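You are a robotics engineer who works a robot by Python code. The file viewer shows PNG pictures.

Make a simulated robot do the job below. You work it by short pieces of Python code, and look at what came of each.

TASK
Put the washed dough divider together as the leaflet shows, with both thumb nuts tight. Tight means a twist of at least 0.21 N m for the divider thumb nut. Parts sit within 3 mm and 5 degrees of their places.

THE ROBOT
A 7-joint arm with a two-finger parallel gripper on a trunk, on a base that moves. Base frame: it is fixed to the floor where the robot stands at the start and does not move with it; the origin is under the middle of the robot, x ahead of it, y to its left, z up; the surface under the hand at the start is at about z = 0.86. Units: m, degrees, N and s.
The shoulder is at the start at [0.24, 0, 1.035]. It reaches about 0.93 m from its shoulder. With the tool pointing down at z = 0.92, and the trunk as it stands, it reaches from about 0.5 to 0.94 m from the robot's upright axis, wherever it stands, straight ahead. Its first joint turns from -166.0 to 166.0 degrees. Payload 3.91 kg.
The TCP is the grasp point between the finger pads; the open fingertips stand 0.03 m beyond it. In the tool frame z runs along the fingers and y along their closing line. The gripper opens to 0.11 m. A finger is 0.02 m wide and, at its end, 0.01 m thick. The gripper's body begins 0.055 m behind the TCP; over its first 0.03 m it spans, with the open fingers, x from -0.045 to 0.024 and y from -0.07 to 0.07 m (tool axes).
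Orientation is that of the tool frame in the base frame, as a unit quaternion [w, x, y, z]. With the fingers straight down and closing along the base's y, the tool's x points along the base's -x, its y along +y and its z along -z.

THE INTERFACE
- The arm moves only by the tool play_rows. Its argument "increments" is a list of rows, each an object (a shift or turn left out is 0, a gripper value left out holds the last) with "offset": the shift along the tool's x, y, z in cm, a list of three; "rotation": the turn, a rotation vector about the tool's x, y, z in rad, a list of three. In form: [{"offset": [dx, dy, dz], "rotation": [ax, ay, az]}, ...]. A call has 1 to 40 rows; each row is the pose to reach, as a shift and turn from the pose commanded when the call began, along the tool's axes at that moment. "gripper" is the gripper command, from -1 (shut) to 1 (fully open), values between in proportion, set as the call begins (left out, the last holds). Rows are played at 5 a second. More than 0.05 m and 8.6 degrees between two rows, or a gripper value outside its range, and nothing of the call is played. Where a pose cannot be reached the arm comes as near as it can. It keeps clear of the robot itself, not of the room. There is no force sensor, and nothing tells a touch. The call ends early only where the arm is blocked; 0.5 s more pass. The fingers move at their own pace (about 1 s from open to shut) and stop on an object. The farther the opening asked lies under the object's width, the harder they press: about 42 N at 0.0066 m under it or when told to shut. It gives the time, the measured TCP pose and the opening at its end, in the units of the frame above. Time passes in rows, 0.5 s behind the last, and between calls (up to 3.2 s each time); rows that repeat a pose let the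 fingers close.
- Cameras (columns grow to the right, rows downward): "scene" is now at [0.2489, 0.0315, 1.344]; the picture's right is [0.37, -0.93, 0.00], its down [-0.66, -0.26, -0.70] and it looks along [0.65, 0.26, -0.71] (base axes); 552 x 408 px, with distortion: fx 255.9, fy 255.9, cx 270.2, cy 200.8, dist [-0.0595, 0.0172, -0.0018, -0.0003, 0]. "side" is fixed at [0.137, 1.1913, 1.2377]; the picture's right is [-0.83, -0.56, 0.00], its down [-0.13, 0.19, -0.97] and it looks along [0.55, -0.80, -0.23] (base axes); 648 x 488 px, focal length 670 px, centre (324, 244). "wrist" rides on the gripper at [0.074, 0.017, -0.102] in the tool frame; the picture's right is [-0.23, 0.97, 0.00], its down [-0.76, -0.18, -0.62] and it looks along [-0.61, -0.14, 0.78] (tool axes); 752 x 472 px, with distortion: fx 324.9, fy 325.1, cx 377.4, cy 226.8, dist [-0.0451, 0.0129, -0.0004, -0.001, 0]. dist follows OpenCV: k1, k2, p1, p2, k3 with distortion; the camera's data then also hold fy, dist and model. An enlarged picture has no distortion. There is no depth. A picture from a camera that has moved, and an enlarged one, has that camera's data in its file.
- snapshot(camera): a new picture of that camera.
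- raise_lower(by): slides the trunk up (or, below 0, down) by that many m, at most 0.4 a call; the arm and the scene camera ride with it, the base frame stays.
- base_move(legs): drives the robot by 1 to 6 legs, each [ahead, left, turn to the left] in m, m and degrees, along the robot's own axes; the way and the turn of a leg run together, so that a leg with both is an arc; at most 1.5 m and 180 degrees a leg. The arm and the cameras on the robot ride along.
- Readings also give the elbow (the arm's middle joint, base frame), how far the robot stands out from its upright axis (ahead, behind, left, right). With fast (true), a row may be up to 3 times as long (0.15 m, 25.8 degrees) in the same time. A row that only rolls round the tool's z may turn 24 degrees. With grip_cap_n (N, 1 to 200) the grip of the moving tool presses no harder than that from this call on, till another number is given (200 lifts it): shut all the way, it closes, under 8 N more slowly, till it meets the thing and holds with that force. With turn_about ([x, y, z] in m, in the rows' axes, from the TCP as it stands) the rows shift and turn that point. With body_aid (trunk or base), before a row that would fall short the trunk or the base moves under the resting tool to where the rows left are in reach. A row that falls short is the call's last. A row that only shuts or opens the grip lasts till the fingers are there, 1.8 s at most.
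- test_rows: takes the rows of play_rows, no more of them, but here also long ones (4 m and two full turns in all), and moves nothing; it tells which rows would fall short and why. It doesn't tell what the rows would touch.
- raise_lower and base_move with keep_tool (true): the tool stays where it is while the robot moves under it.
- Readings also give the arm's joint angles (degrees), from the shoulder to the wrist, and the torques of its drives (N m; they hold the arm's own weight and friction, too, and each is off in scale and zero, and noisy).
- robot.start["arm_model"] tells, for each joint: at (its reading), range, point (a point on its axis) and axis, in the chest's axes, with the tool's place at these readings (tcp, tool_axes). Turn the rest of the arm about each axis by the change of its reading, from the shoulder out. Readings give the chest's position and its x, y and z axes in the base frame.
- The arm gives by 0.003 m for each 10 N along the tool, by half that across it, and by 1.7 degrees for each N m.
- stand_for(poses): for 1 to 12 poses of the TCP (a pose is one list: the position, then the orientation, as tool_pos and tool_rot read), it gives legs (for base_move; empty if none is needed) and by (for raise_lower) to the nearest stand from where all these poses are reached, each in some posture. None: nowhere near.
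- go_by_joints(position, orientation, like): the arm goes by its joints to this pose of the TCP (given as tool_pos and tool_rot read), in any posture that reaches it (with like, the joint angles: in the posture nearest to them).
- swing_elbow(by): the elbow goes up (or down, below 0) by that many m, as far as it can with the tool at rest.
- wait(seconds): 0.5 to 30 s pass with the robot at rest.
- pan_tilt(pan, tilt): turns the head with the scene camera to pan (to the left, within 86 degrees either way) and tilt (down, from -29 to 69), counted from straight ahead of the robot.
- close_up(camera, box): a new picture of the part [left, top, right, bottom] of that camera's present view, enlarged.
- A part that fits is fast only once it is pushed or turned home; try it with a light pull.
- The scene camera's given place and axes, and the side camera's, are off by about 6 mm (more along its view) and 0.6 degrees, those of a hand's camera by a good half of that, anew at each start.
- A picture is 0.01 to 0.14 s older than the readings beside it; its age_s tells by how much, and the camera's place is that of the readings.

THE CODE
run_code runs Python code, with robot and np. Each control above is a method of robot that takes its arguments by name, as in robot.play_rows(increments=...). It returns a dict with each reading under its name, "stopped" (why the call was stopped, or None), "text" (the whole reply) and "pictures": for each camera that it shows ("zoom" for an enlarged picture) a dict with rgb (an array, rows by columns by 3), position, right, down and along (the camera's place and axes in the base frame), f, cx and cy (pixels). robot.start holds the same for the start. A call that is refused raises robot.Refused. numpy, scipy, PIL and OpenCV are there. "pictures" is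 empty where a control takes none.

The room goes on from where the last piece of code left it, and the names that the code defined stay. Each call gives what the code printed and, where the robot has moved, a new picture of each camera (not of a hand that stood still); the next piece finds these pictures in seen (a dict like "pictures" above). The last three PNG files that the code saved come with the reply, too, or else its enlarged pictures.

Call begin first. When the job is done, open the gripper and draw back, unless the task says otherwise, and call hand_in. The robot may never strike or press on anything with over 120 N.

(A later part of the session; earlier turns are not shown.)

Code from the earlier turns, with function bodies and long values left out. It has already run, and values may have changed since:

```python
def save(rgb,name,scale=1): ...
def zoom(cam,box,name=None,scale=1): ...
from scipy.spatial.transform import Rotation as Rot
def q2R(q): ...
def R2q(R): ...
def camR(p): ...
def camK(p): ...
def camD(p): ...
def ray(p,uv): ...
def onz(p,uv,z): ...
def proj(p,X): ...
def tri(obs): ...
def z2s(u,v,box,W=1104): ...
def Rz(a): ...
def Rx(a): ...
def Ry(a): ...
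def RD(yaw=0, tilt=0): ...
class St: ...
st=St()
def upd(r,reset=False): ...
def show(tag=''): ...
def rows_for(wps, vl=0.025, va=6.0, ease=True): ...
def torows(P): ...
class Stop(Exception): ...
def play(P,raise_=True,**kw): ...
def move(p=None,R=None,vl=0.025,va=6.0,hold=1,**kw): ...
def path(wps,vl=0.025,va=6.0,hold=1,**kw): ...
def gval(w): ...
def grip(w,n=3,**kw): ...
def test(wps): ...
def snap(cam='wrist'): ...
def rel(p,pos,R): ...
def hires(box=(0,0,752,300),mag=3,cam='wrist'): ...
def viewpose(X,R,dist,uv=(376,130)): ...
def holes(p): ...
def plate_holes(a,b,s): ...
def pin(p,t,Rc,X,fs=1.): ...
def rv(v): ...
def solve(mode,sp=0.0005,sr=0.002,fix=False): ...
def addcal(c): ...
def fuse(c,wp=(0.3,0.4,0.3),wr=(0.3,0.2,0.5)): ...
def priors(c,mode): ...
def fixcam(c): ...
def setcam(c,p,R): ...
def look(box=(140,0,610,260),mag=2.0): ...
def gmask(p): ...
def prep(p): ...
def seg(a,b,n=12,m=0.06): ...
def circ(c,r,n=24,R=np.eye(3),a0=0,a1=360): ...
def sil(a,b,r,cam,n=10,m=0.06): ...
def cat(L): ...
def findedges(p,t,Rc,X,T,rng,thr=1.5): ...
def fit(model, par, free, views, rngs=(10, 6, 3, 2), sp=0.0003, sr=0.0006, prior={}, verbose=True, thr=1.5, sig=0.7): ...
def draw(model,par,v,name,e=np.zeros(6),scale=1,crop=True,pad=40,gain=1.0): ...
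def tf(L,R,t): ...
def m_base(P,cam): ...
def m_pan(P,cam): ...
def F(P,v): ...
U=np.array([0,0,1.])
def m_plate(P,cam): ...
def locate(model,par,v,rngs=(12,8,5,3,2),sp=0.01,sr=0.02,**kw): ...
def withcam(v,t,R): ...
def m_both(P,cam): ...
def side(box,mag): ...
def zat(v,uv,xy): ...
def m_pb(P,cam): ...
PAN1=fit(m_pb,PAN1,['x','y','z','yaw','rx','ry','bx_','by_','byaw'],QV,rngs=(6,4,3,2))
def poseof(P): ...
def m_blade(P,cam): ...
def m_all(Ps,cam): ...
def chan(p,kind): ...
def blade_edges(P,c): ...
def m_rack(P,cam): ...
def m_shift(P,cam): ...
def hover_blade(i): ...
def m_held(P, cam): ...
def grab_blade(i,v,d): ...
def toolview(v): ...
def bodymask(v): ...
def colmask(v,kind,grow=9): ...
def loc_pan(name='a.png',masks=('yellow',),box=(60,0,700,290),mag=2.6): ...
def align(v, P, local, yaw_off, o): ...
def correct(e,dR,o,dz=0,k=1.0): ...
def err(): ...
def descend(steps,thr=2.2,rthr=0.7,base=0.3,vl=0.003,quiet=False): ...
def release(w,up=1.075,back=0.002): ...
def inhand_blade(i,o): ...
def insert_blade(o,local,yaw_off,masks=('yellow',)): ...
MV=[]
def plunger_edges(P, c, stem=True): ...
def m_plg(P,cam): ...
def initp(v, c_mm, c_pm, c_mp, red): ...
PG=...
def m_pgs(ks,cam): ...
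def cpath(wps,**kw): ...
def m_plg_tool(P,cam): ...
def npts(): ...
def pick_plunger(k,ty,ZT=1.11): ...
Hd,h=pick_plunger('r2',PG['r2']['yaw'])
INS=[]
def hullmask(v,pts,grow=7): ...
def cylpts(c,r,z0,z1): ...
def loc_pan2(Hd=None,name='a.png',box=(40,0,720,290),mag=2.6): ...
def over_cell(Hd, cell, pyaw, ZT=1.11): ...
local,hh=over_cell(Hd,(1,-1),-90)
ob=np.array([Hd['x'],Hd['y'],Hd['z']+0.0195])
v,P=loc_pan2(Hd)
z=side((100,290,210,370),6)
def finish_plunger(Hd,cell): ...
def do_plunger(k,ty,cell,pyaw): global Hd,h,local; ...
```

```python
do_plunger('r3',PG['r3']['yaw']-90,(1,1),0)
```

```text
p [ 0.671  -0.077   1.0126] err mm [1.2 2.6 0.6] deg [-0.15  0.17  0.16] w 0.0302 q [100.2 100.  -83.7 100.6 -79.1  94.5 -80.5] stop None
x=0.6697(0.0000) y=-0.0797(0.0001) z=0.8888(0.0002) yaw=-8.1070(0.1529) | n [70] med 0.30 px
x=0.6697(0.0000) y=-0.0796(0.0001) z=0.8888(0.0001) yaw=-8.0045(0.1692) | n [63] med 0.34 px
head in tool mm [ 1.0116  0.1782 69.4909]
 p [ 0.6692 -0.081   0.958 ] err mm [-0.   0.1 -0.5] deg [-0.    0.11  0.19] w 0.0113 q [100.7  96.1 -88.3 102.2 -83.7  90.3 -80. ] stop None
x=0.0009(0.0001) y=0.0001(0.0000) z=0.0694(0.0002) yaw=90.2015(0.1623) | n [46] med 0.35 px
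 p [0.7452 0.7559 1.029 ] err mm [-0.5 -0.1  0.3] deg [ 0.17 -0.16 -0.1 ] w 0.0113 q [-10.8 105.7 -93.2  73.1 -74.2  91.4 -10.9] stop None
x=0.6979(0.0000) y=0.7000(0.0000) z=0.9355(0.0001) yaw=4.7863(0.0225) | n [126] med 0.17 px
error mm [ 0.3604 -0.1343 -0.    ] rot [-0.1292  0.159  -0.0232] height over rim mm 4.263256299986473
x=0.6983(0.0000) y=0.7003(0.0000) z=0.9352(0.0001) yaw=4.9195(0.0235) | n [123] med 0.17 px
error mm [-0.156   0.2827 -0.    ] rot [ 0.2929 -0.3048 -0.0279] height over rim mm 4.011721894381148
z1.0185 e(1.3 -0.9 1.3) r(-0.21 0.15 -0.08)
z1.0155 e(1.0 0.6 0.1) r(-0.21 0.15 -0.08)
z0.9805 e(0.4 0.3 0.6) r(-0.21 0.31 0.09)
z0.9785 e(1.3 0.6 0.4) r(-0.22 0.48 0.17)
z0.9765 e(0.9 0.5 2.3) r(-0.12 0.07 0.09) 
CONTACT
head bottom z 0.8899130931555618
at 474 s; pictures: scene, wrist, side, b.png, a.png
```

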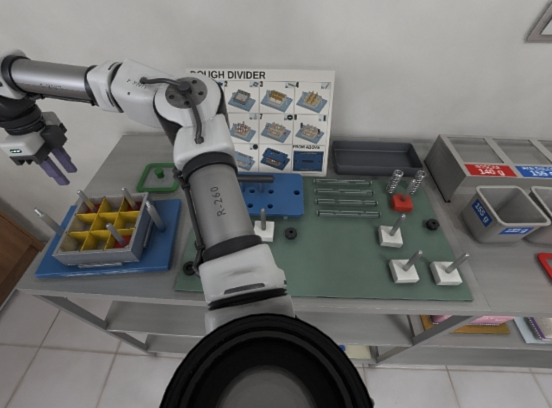

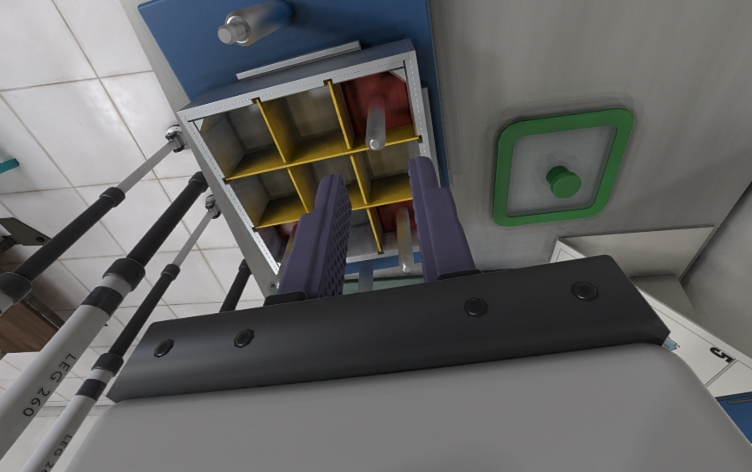

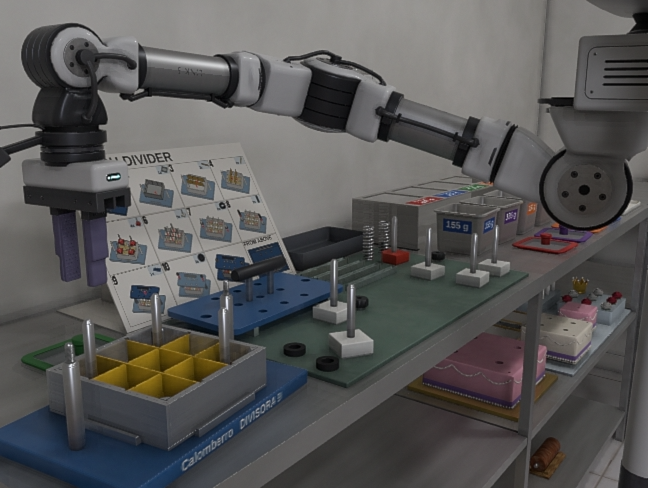

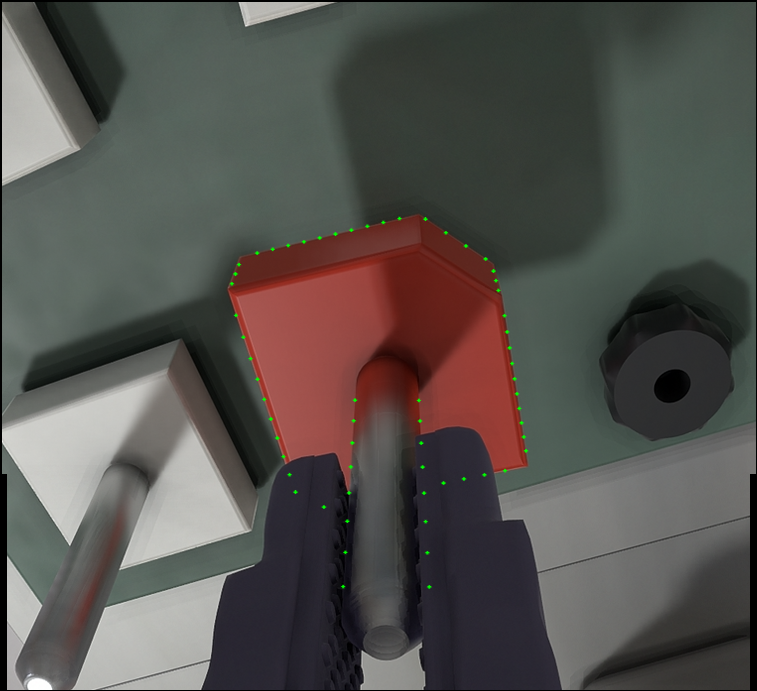

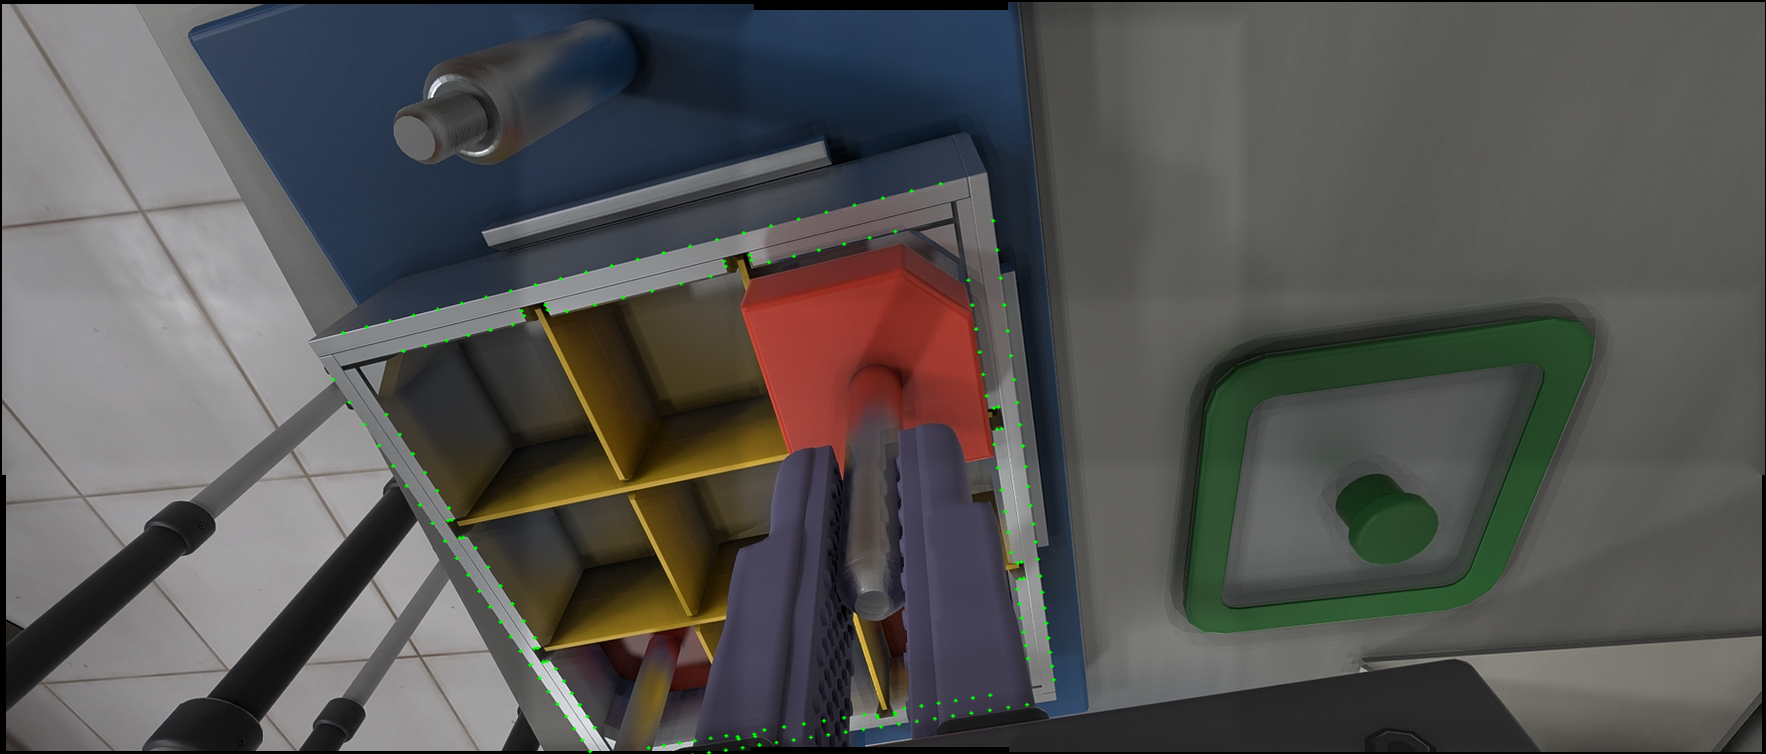

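```python
s1,e=tri([(MV[2],(1226,298)),(MV[3],(692,10))]); print('spring1 top',s1,e, 'spring2',onz(MV[3],(918,5),s1[2]))
assert np.hypot(s1[0]-PG['r4']['x'],s1[1]-PG['r4']['y'])>0.052
do_plunger('r4',PG['r4']['yaw']-90,(-1,1),90)
```

```text
spring1 top [ 0.8587 -0.0533  0.9501] [array([-0.1,  0.3]), array([-0.3, -0.1])] spring2 [ 0.8566 -0.1145  0.9501]
 p [ 0.8051 -0.064   1.0116] err mm [ 0.8  0.9 -0.4] deg [ 0.1   0.24 -0.15] w 0.0301 q [ 78.1  98.8 -85.5  78.5 -82.2  96.3 -81. ] stop None
x=0.8039(0.0000) y=-0.0643(0.0001) z=0.8884(0.0002) yaw=-7.5472(0.1458) | n [70] med 0.29 px
x=0.8039(0.0000) y=-0.0650(0.0001) z=0.8884(0.0001) yaw=-7.3889(0.1580) | n [64] med 0.34 px
head in tool mm [ 0.309  -0.5227 70.8498]
 p [ 0.805  -0.066   0.9607] err mm [ 1.6 -1.   2.2] deg [ 0.24  0.02 -0.05] w 0.0113 q [ 79.   94.8 -88.6  80.8 -85.3  91.9 -80.4] stop None
x=0.0001(0.0001) y=0.0000(0.0000) z=0.0710(0.0002) yaw=90.0512(0.1478) | n [46] med 0.26 px
 p [0.6422 0.7476 1.0316] err mm [ 2.  -0.3  1.3] deg [-0.    0.11  0.06] w 0.0113 q [ -8.4 105.1 -87.5  91.6 -74.7  92.1 -84. ] stop None
x=0.6961(0.0000) y=0.7010(0.0000) z=0.9359(0.0001) yaw=4.8840(0.0219) | n [131] med 0.17 px
error mm [-2.2401  1.7775 -0.    ] rot [ 0.0919 -0.1175 -0.0515] height over rim mm 4.482500648067433
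x=0.6963(0.0000) y=0.7006(0.0000) z=0.9354(0.0001) yaw=4.8904(0.0240) | n [118] med 0.18 px
error mm [-0.3018 -0.2281 -0.    ] rot [ 0.0471 -0.0628 -0.0619] height over rim mm 4.162967847437304
x=0.6969(0.0000) y=0.7009(0.0000) z=0.9356(0.0001) yaw=4.8298(0.0245) | n [116] med 0.19 px
error mm [ 0.663  -0.2281 -0.    ] rot [ 0.0317 -0.0536 -0.0743] height over rim mm 3.737714963875094
x=0.6968(0.0000) y=0.7006(0.0000) z=0.9353(0.0001) yaw=4.8549(0.0241) | n [112] med 0.15 px
error mm [ 0.0196 -0.9141 -0.    ] rot [-0.3084  0.3716 -0.0321] height over rim mm 3.162347594802384
z1.0195 e(1.6 0.2 1.2) r(-0.10 -0.03 0.28)
z1.0165 e(2.3 0.3 0.0) r(0.01 0.09 0.28)
z0.9795 e(1.2 0.6 -0.8) r(-0.09 -0.15 -0.18)
z0.9775 e(1.2 0.6 1.2) r(0.02 -0.14 -0.18)
z0.9755 e(1.4 0.5 3.1) r(0.13 -0.02 -0.18) 
CONTACT
head bottom z 0.8880811957892767
at 521 s; pictures: scene, wrist, side, b.png, a.png
```

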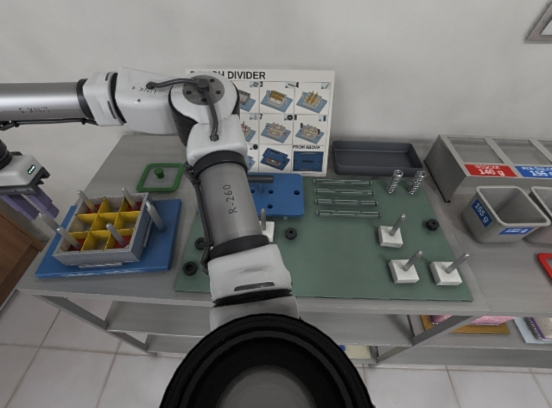

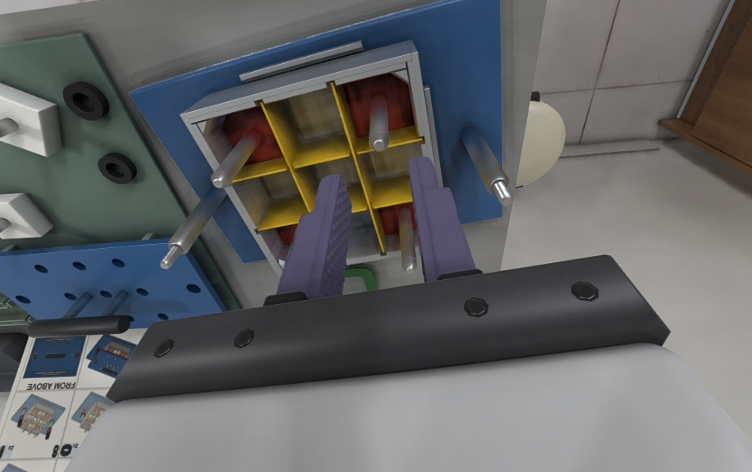

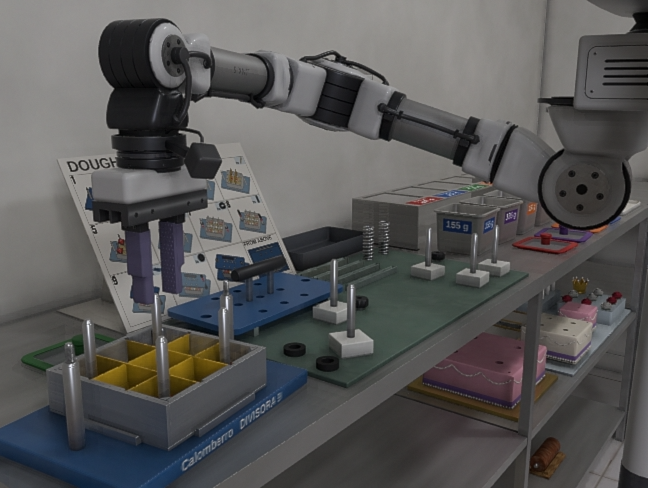

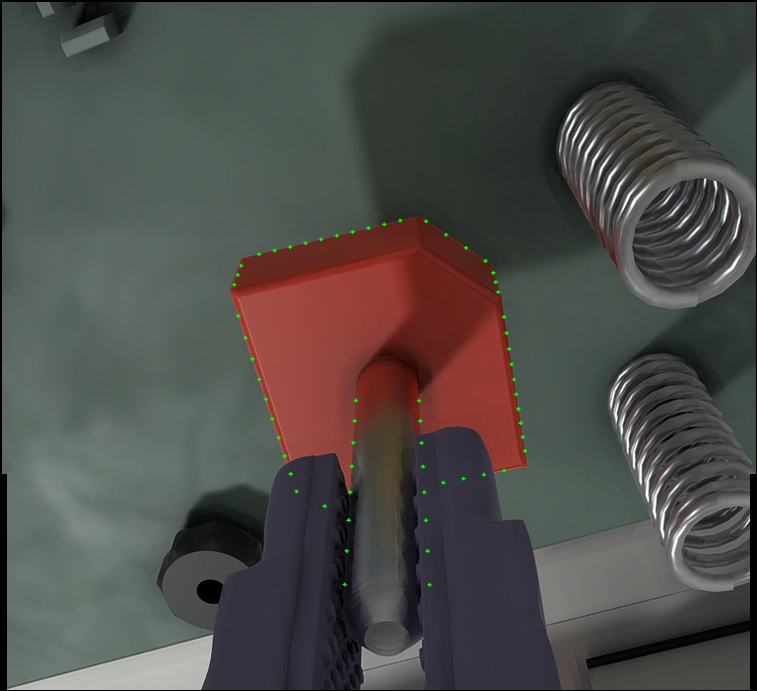

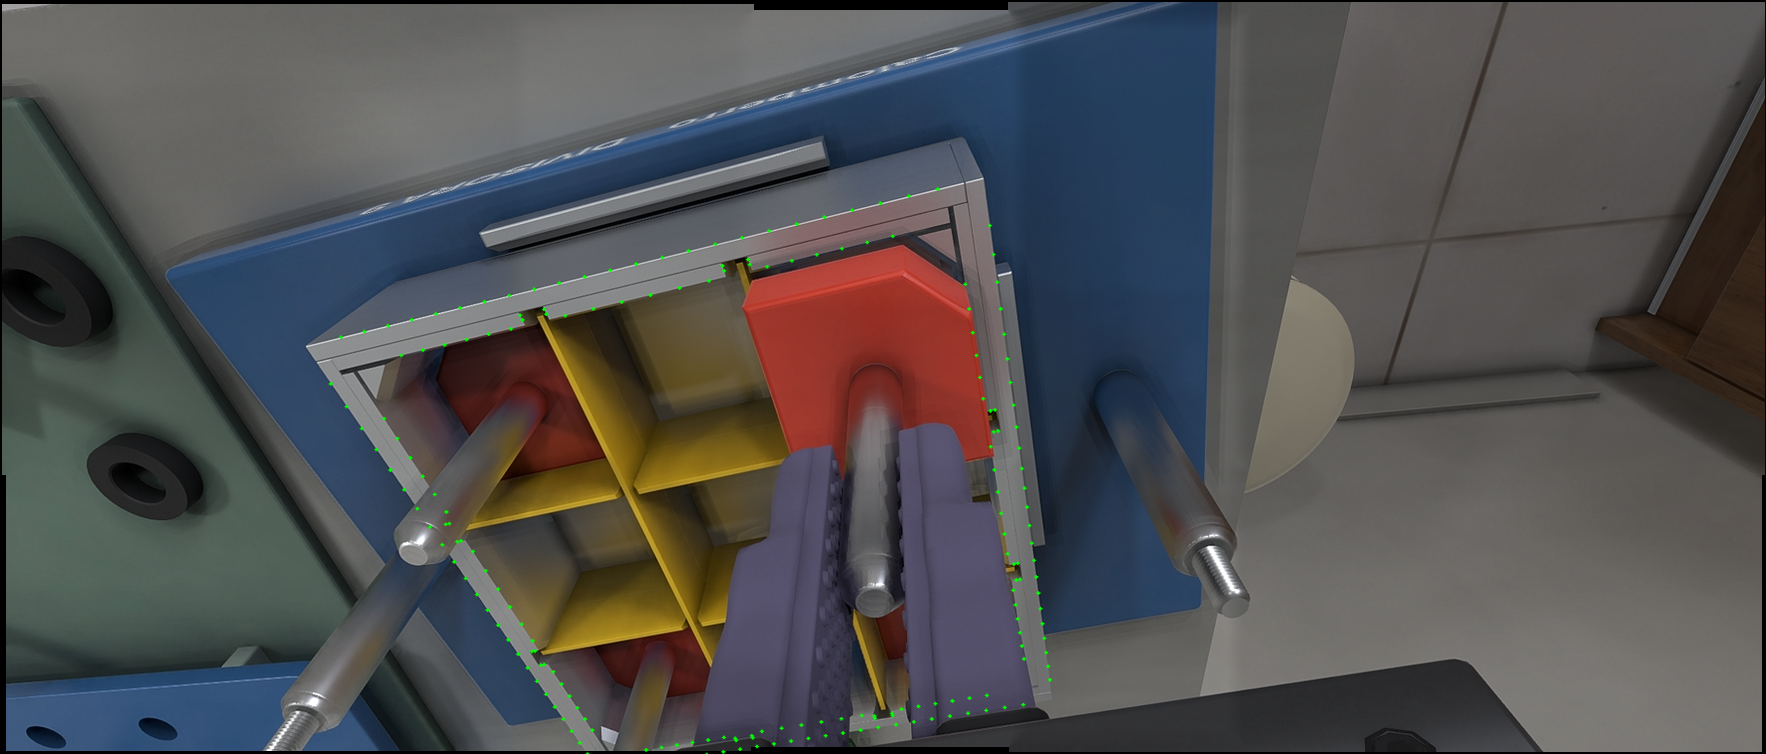

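```python
def correct(e,dR,o,dz=0,k=1.0):
    w=Rot.from_matrix(dR).as_rotvec(degrees=True); w=np.sign(w)*np.maximum(np.abs(w)-0.2,0)
    R=rv(np.radians(w))@st.Rc; p=st.pc+st.Rc@o+k*e-R@o+U*dz
    move(p,R,hold=3)
def do_white(k,cell,pref=-90):
    y=PG[k]['yaw']; n=round((pref-y)/90); ty=y+90*n
    do_plunger(k,ty,cell,-90-90*n)
do_white('w2',(0,0))
```

```text
p [0.7106 0.3177 1.0111] err mm [ 1.2 -0.4 -0.9] deg [-0.24  0.09  0.13] w 0.0302 q [ 63.2 103.3 -80.2 127.  -73.6  89.9 -20.6] stop None
x=0.7082(0.0000) y=0.3179(0.0001) z=0.8889(0.0002) yaw=-94.5278(0.1376) | n [62] med 0.24 px
x=0.7089(0.0000) y=0.3178(0.0001) z=0.8889(0.0002) yaw=-94.5659(0.1435) | n [58] med 0.33 px
head in tool mm [-0.5529  0.8295 69.3262]
 p [0.7097 0.3177 0.958 ] err mm [ 0.9 -0.3 -0.5] deg [-0.02  0.06  0.  ] w 0.0108 q [ 63.   99.9 -87.3 129.  -80.6  85.7 -19.5] stop None
x=-0.0006(0.0001) y=0.0001(0.0000) z=0.0691(0.0002) yaw=-0.0431(0.1264) | n [40] med 0.14 px
 p [0.6991 0.701  1.0303] err mm [1.8 0.8 1.9] deg [ 0.01 -0.16 -0.34] w 0.0108 q [ -0.2 107.1 -89.4  92.5 -73.1  89.9  -1.8] stop None
x=0.6975(0.0000) y=0.6999(0.0000) z=0.9353(0.0001) yaw=4.9360(0.0213) | n [103] med 0.20 px
error mm [-0.981   0.4297 -0.    ] rot [0.0218 0.0934 0.1985] height over rim mm 5.353333964914775
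x=0.6972(0.0000) y=0.7006(0.0000) z=0.9349(0.0001) yaw=4.8636(0.0212) | n [103] med 0.23 px
error mm [ 0.075   0.3298 -0.    ] rot [-0.0059  0.1607  0.1838] height over rim mm 4.598222769183868
z1.0176 e(-0.6 -0.4 0.4) r(-0.15 -0.17 -0.34)
z1.0146 e(1.0 0.1 0.3) r(-0.15 -0.17 -0.18)
z0.9796 e(0.5 0.4 0.0) r(-0.15 -0.17 -0.34)
z0.9776 e(-0.5 -0.4 1.5) r(0.01 -0.16 -0.18)
z0.9756 e(-0.3 -0.5 3.3) r(0.08 -0.08 -0.34) 
CONTACT
head bottom z 0.8903052021927557
at 558 s; pictures: scene, wrist, side, b.png, a.png
```

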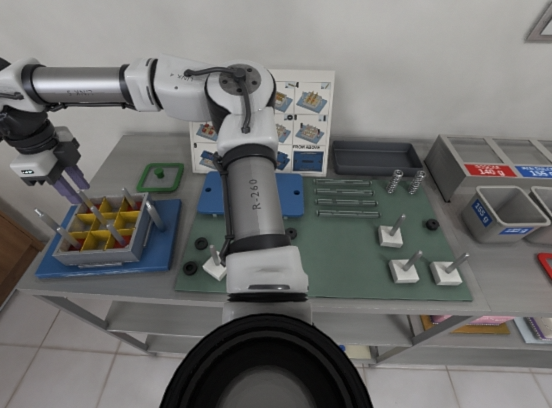

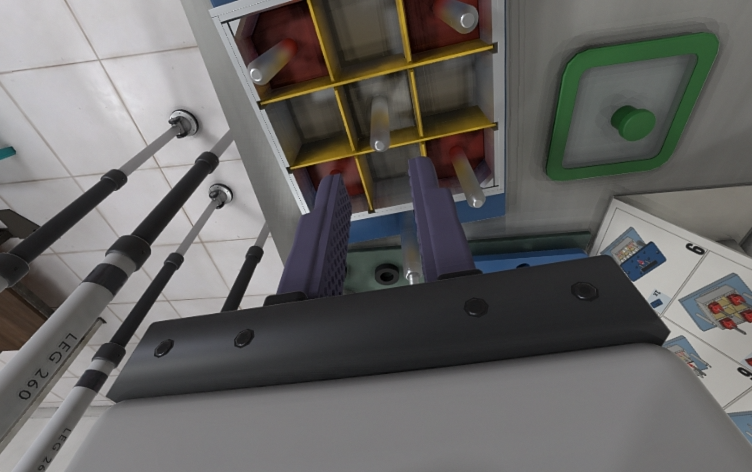

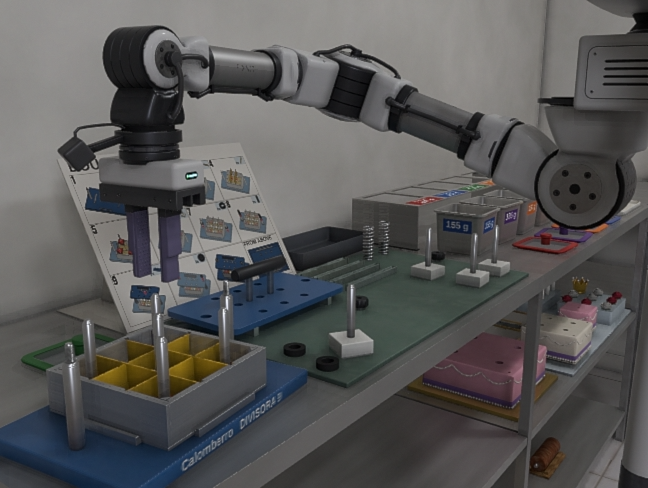

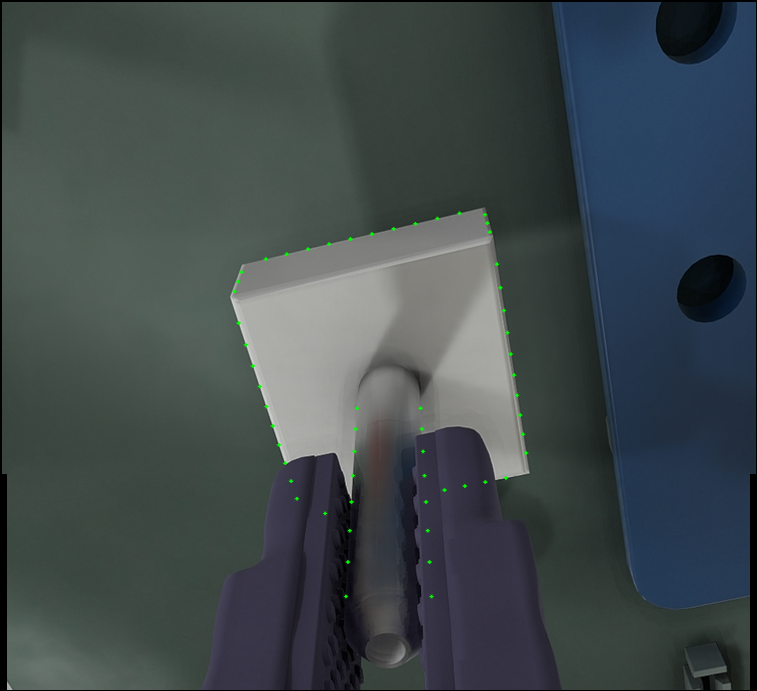

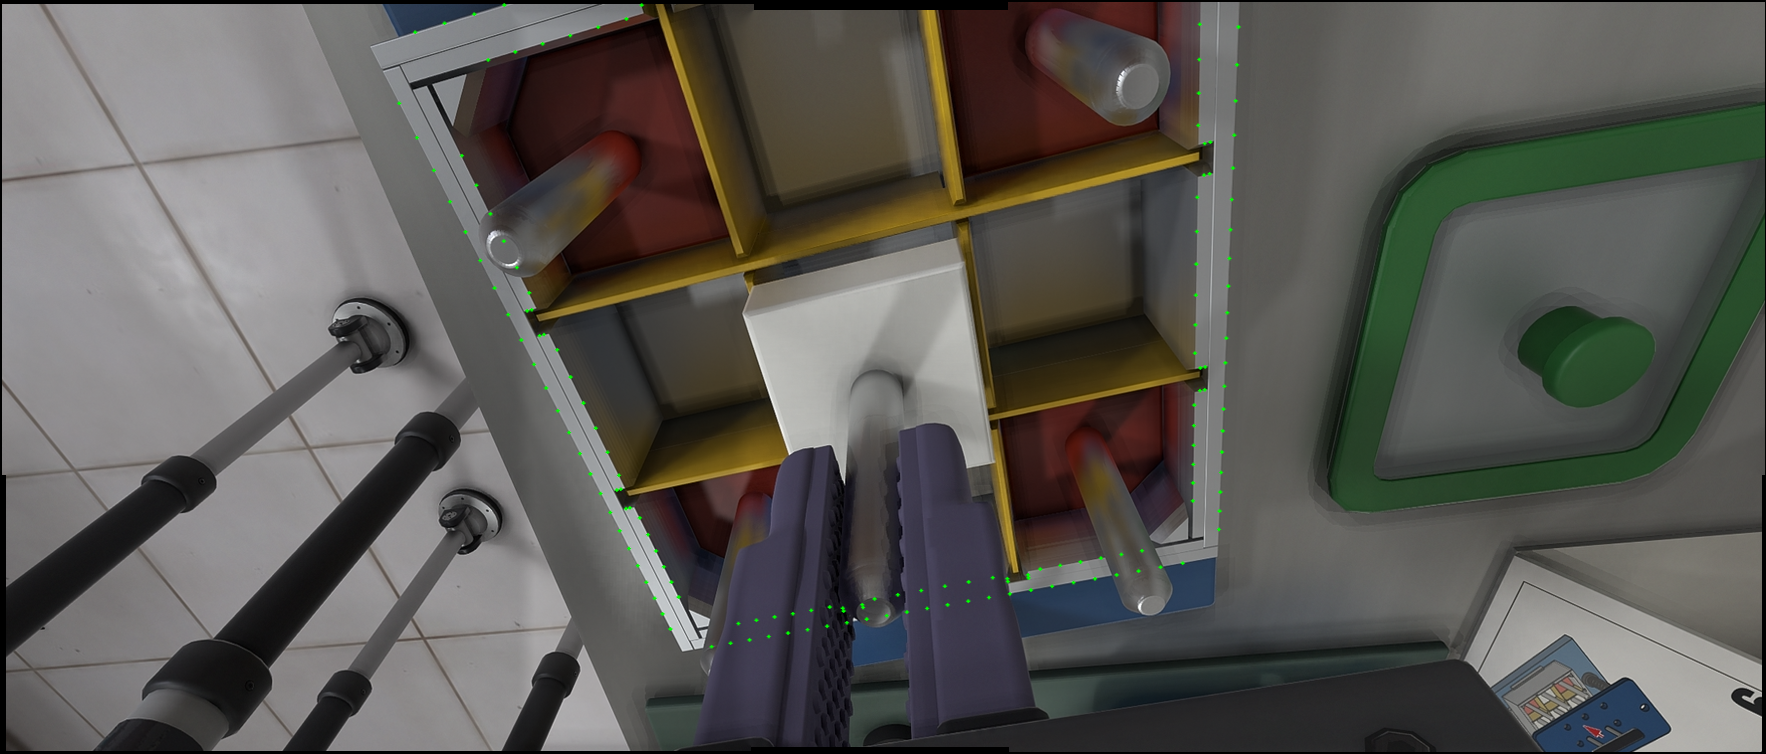

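```python
do_white('w1',(0,-1))
```

```text
p [0.6138 0.4202 1.0129] err mm [ 0.7 -0.4  0.9] deg [ 0.01 -0.26  0.15] w 0.03 q [ 49.8 103.8 -75.1 139.5 -70.1  88.8  35.8] stop None
x=0.6120(0.0001) y=0.4200(0.0001) z=0.8891(0.0002) yaw=-34.4224(0.1342) | n [60] med 0.15 px
x=0.6126(0.0001) y=0.4202(0.0000) z=0.8887(0.0002) yaw=-34.5788(0.1234) | n [57] med 0.21 px
head in tool mm [ 0.3175  0.417  69.7408]
 p [0.6129 0.4192 0.9582] err mm [ 1.3 -0.9 -0.3] deg [0.15 0.17 0.1 ] w 0.0115 q [ 48.9 100.  -84.5 141.7 -79.2  85.5  37.4] stop None
x=0.0004(0.0001) y=0.0003(0.0000) z=0.0696(0.0002) yaw=89.7277(0.1218) | n [40] med 0.09 px
 p [0.7029 0.6445 1.0278] err mm [ 1.2 -1.9 -1.1] deg [ 0.01 -0.16  0.08] w 0.0114 q [  8.6 103.6 -84.6 100.7 -75.8  92.7  -1.9] stop None
x=0.6972(0.0000) y=0.6994(0.0000) z=0.9350(0.0001) yaw=4.8498(0.0255) | n [85] med 0.20 px
error mm [-1.4921  0.4486 -0.    ] rot [-0.0137  0.1384 -0.0605] height over rim mm 4.296181031694712
x=0.6976(0.0000) y=0.6998(0.0000) z=0.9352(0.0001) yaw=4.9169(0.0246) | n [84] med 0.20 px
error mm [ 0.4265  0.4861 -0.    ] rot [-0.0343  0.146  -0.0492] height over rim mm 4.001041971001262
x=0.6975(0.0000) y=0.6999(0.0000) z=0.9352(0.0001) yaw=4.8659(0.0242) | n [84] med 0.20 px
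error mm [ 0.3309  0.416  -0.    ] rot [-0.0167  0.1717 -0.0612] height over rim mm 3.23806745109545
x=0.6977(0.0000) y=0.6998(0.0000) z=0.9357(0.0001) yaw=4.8857(0.0256) | n [83] med 0.22 px
error mm [ 0.2695 -0.6112 -0.    ] rot [-0.0212  0.1199 -0.0473] height over rim mm 2.776341341081179
z1.0185 e(-0.5 0.5 -0.1) r(0.01 -0.16 0.08)
z1.0155 e(1.6 1.0 -2.2) r(0.01 -0.16 0.08)
z0.9805 e(0.9 -0.6 0.8) r(0.01 -0.16 0.08)
z0.9785 e(0.2 0.2 0.4) r(0.00 0.00 0.08)
z0.9765 e(0.2 0.2 2.3) r(0.01 -0.16 0.08) 
CONTACT
head bottom z 0.889671731621752
at 595 s; pictures: scene, wrist, side, b.png, a.png
```

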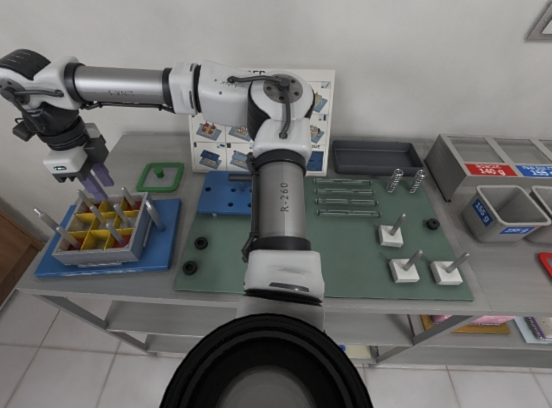

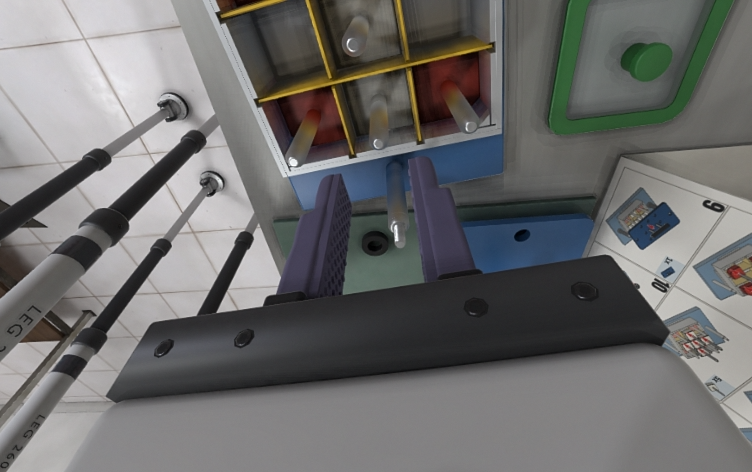

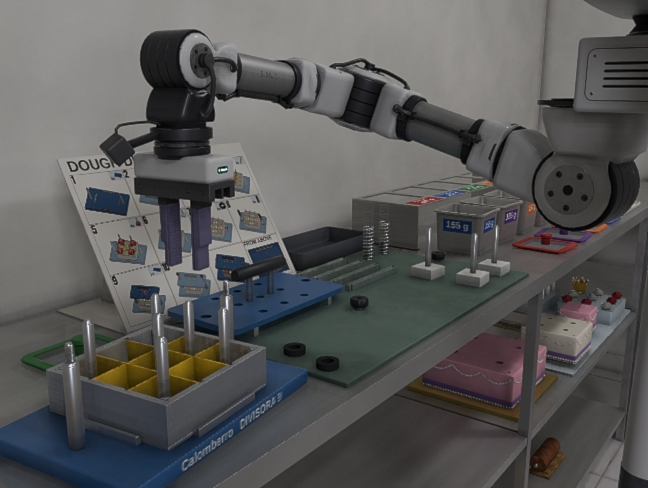

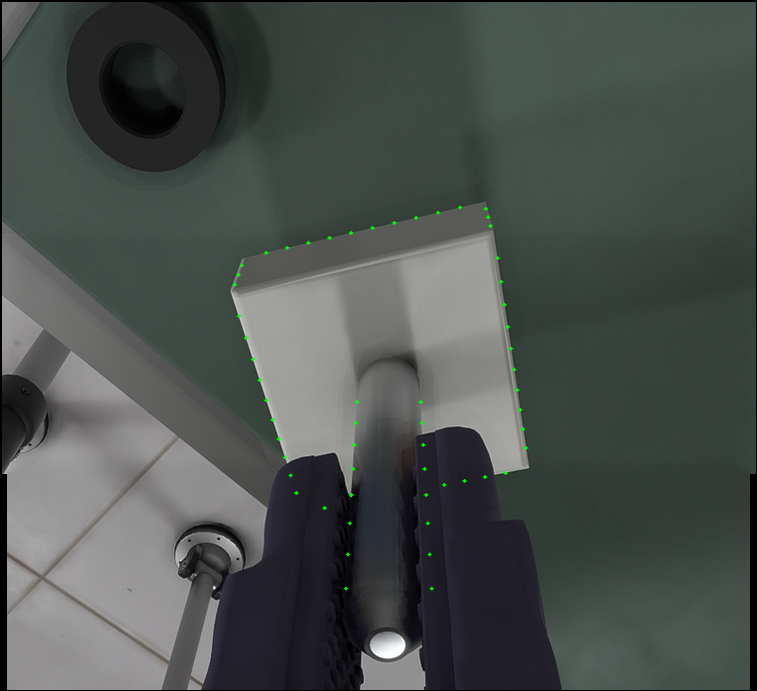

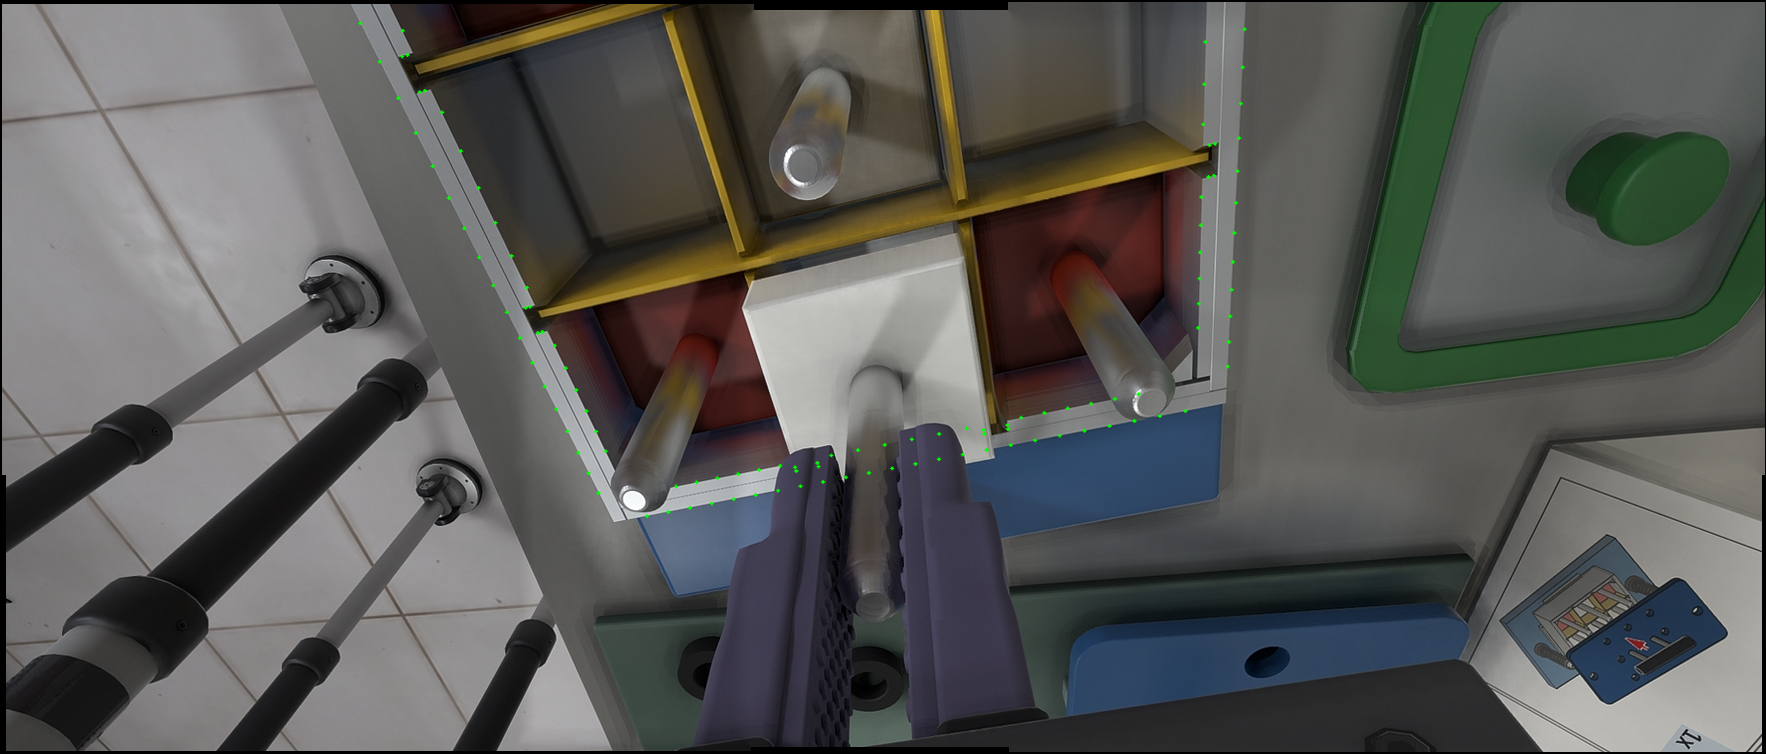

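```python
do_white('w3',(1,0))
```

```text
p [0.6928 0.0013 1.0115] err mm [ 0.4  0.8 -0.5] deg [-0.32  0.02 -0.1 ] w 0.03 q [ 96.   99.9 -82.3 109.1 -78.2  94.1 -67.4] stop None
x=0.6922(0.0000) y=0.0007(0.0001) z=0.8886(0.0002) yaw=-8.3461(0.1435) | n [64] med 0.24 px
x=0.6923(0.0000) y=0.0012(0.0001) z=0.8886(0.0001) yaw=-8.4242(0.1429) | n [60] med 0.31 px
head in tool mm [ 0.83   -0.0932 70.155 ]
 p [ 0.6928 -0.0004  0.9594] err mm [ 1.2 -0.7  0.9] deg [ 0.14  0.18 -0.02] w 0.0112 q [ 96.3  96.2 -87.4 110.5 -83.   90.3 -67.2] stop None
x=0.0008(0.0001) y=0.0001(0.0000) z=0.0699(0.0002) yaw=89.7817(0.1269) | n [42] med 0.16 px
 p [0.7497 0.7034 1.028 ] err mm [-0.5  0.1 -1.2] deg [-0.15 -0.17 -0.19] w 0.0112 q [ -1.9 106.2 -91.3  82.7 -73.9  91.  -10.2] stop None
x=0.6981(0.0000) y=0.6997(0.0000) z=0.9350(0.0001) yaw=4.8837(0.0222) | n [116] med 0.14 px
error mm [ 0.5477 -0.446  -0.    ] rot [0.1323 0.1277 0.1193] height over rim mm 4.0473342478358765
x=0.6982(0.0000) y=0.6996(0.0000) z=0.9358(0.0001) yaw=4.8795(0.0222) | n [115] med 0.16 px
error mm [-0.7027  0.5953 -0.    ] rot [0.1708 0.1211 0.1115] height over rim mm 3.2565664330640454
x=0.6982(0.0000) y=0.6993(0.0000) z=0.9353(0.0001) yaw=4.8931(0.0232) | n [115] med 0.12 px
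error mm [ 0.2909 -0.4376 -0.    ] rot [0.0563 0.0913 0.1139] height over rim mm 2.8060087077549367
x=0.6977(0.0000) y=0.7000(0.0000) z=0.9351(0.0001) yaw=4.9074(0.0229) | n [116] med 0.12 px
error mm [-0.8081  0.5715 -0.    ] rot [0.1031 0.1338 0.1121] height over rim mm 2.4189904763820547
z1.0191 e(1.5 0.7 1.7) r(-0.15 -0.17 -0.19)
z1.0161 e(-0.7 -0.3 0.1) r(-0.15 -0.17 -0.19)
z0.9811 e(0.3 0.6 0.4) r(-0.32 -0.18 -0.19)
z0.9791 e(1.5 0.9 1.5) r(-0.15 -0.17 -0.19)
z0.9771 e(1.5 0.7 3.3) r(0.08 -0.08 -0.19) 
CONTACT
head bottom z 0.89096990261354
at 640 s; pictures: scene, wrist, side, b.png, a.png
```

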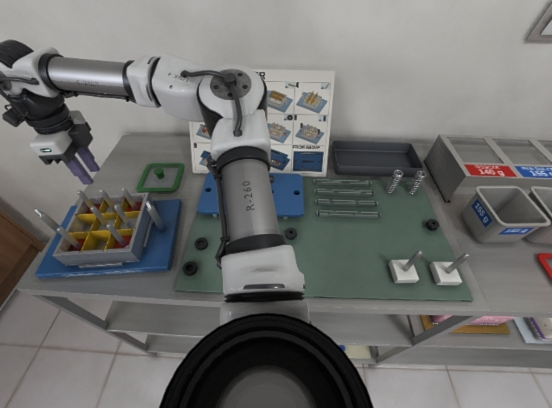

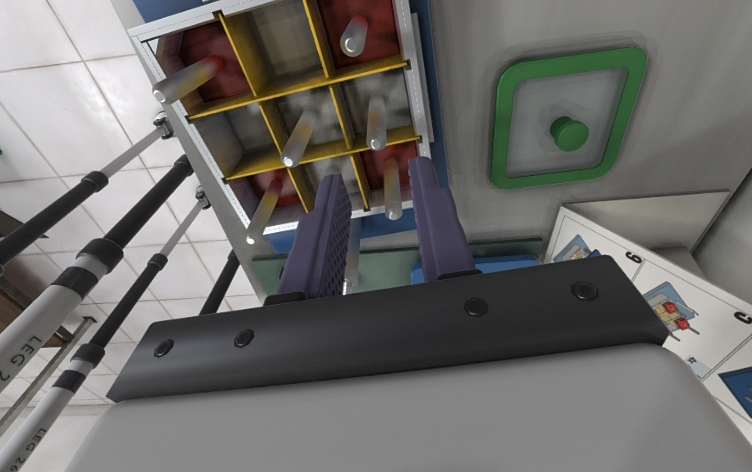

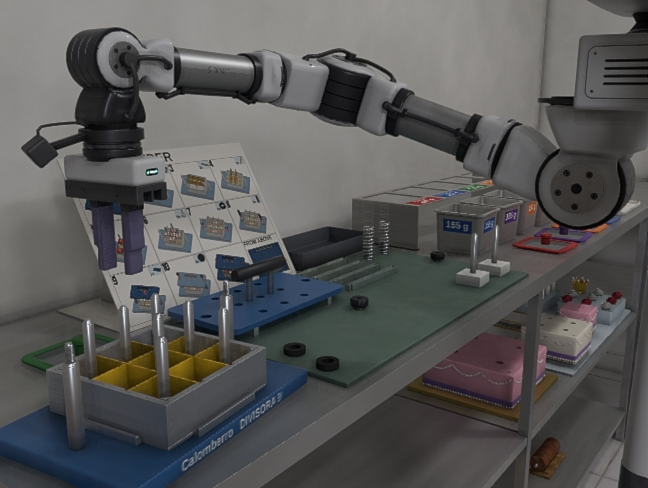

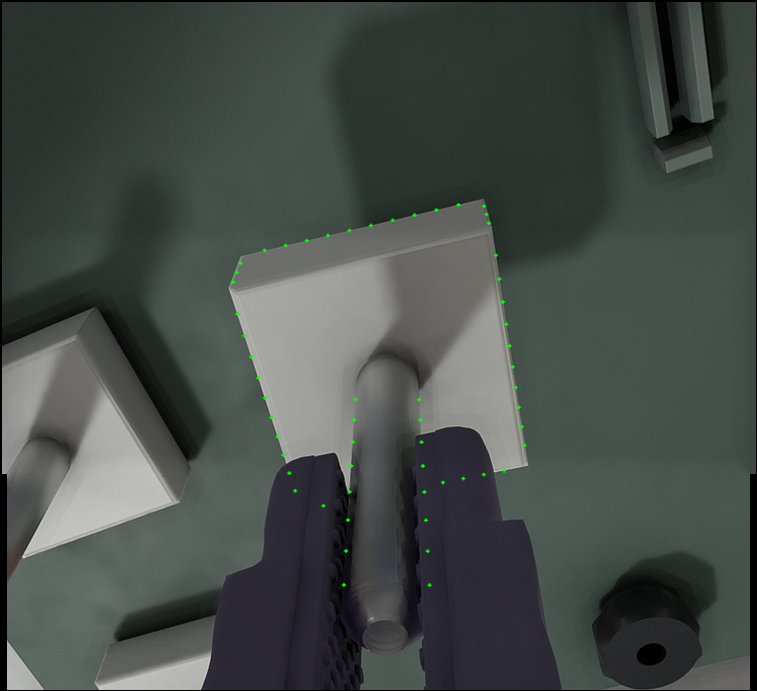

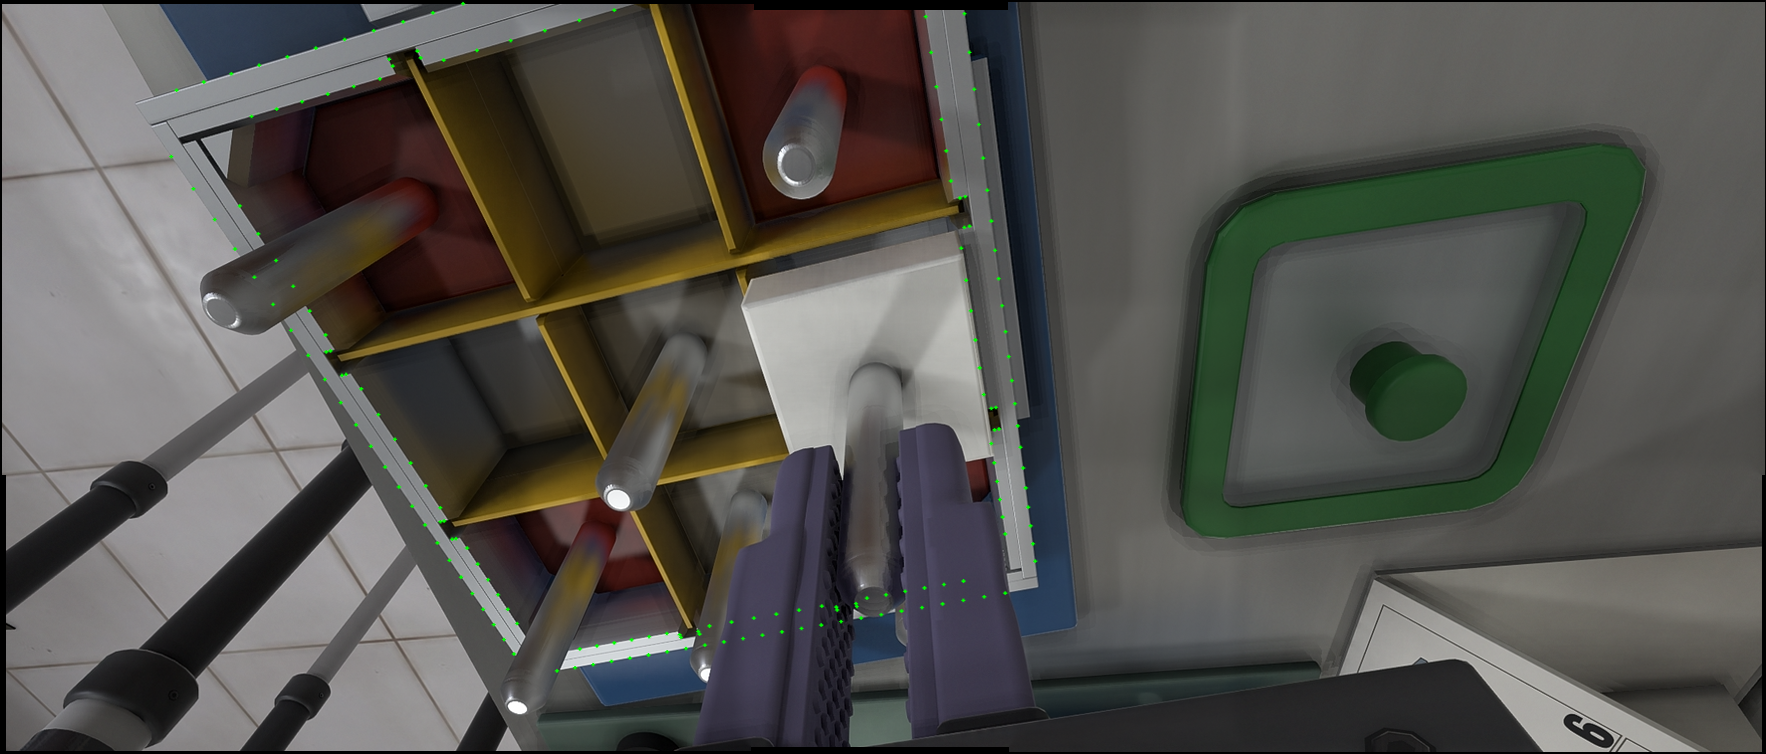

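```python
def over_cell(Hd,cell,pyaw,ZT=1.11):
    local=[0.053*cell[0],0.053*cell[1]]; yo=pyaw-Hd['yaw']
    ob=np.array([Hd['x'],Hd['y'],Hd['z']+0.0195])
    c=F(PAN1,local+[0]); R=RD(PAN1['yaw']+yo); c=c-R@ob*[1,1,0]-[0.0004,0,0]
    cpath([(st.pc*[1,1,0]+U*ZT,st.Rc),(c+U*ZT,R),(c+U*(PAN1['z']+ob[2]+0.004),R)],hold=3); show()
    for it in range(4):
        v,P=loc_pan2(Hd); e,dR,hh=align(v,P,local,yo,ob)
        assert np.linalg.norm(e)<0.004
        rot=np.abs(Rot.from_matrix(dR).as_rotvec(degrees=True)).max()
        if np.abs(e).max()<0.0005 and rot<0.45: break
        correct(e,dR,ob,dz=-0.0005,k=0.6)
    return local,hh
do_white('w4',(0,1))
```

```text
p [ 0.5992 -0.003   1.0116] err mm [ 0.2  0.2 -0.4] deg [ 0.08 -0.08  0.18] w 0.0302 q [111.5  98.  -78.7 121.5 -77.1  95.3 -79. ] stop None
x=0.5986(0.0000) y=-0.0027(0.0001) z=0.8893(0.0002) yaw=0.3051(0.1368) | n [61] med 0.27 px
x=0.5993(0.0000) y=-0.0035(0.0001) z=0.8893(0.0001) yaw=0.3145(0.1270) | n [56] med 0.19 px
head in tool mm [-0.9833  0.5348 69.5388]
 p [ 0.5993 -0.0022  0.9595] err mm [0.7 0.3 1. ] deg [ 0.13 -0.1   0.26] w 0.0112 q [111.8  94.5 -85.  123.6 -83.4  91.6 -78.3] stop None
x=-0.0010(0.0001) y=0.0002(0.0000) z=0.0696(0.0002) yaw=89.6703(0.1298) | n [40] med 0.19 px
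 p [0.6934 0.7535 1.0282] err mm [ 1.2  0.1 -0.7] deg [ 0.07  0.25 -0.14] w 0.0112 q [ -9.2 105.3 -90.2  82.9 -74.6  91.5  -2.7] stop None
x=0.6975(0.0000) y=0.7002(0.0000) z=0.9355(0.0001) yaw=4.8166(0.0227) | n [121] med 0.19 px
error mm [ 0.1077  0.1569 -0.    ] rot [-0.0694 -0.1892 -0.0309] height over rim mm 3.580443291153701
z1.0196 e(1.2 0.6 0.3) r(0.07 0.25 -0.14)
z1.0166 e(0.8 -0.1 0.3) r(0.07 0.25 -0.14)
z0.9776 e(0.2 0.3 0.1) r(0.08 0.08 -0.14)
z0.9756 e(0.1 0.3 2.1) r(0.16 0.01 0.02)
z0.9736 e(0.0 0.3 4.1) r(0.16 0.01 0.02) 
CONTACT
head bottom z 0.8886477230063006
at 684 s; pictures: scene, wrist, side, b.png, a.png
```

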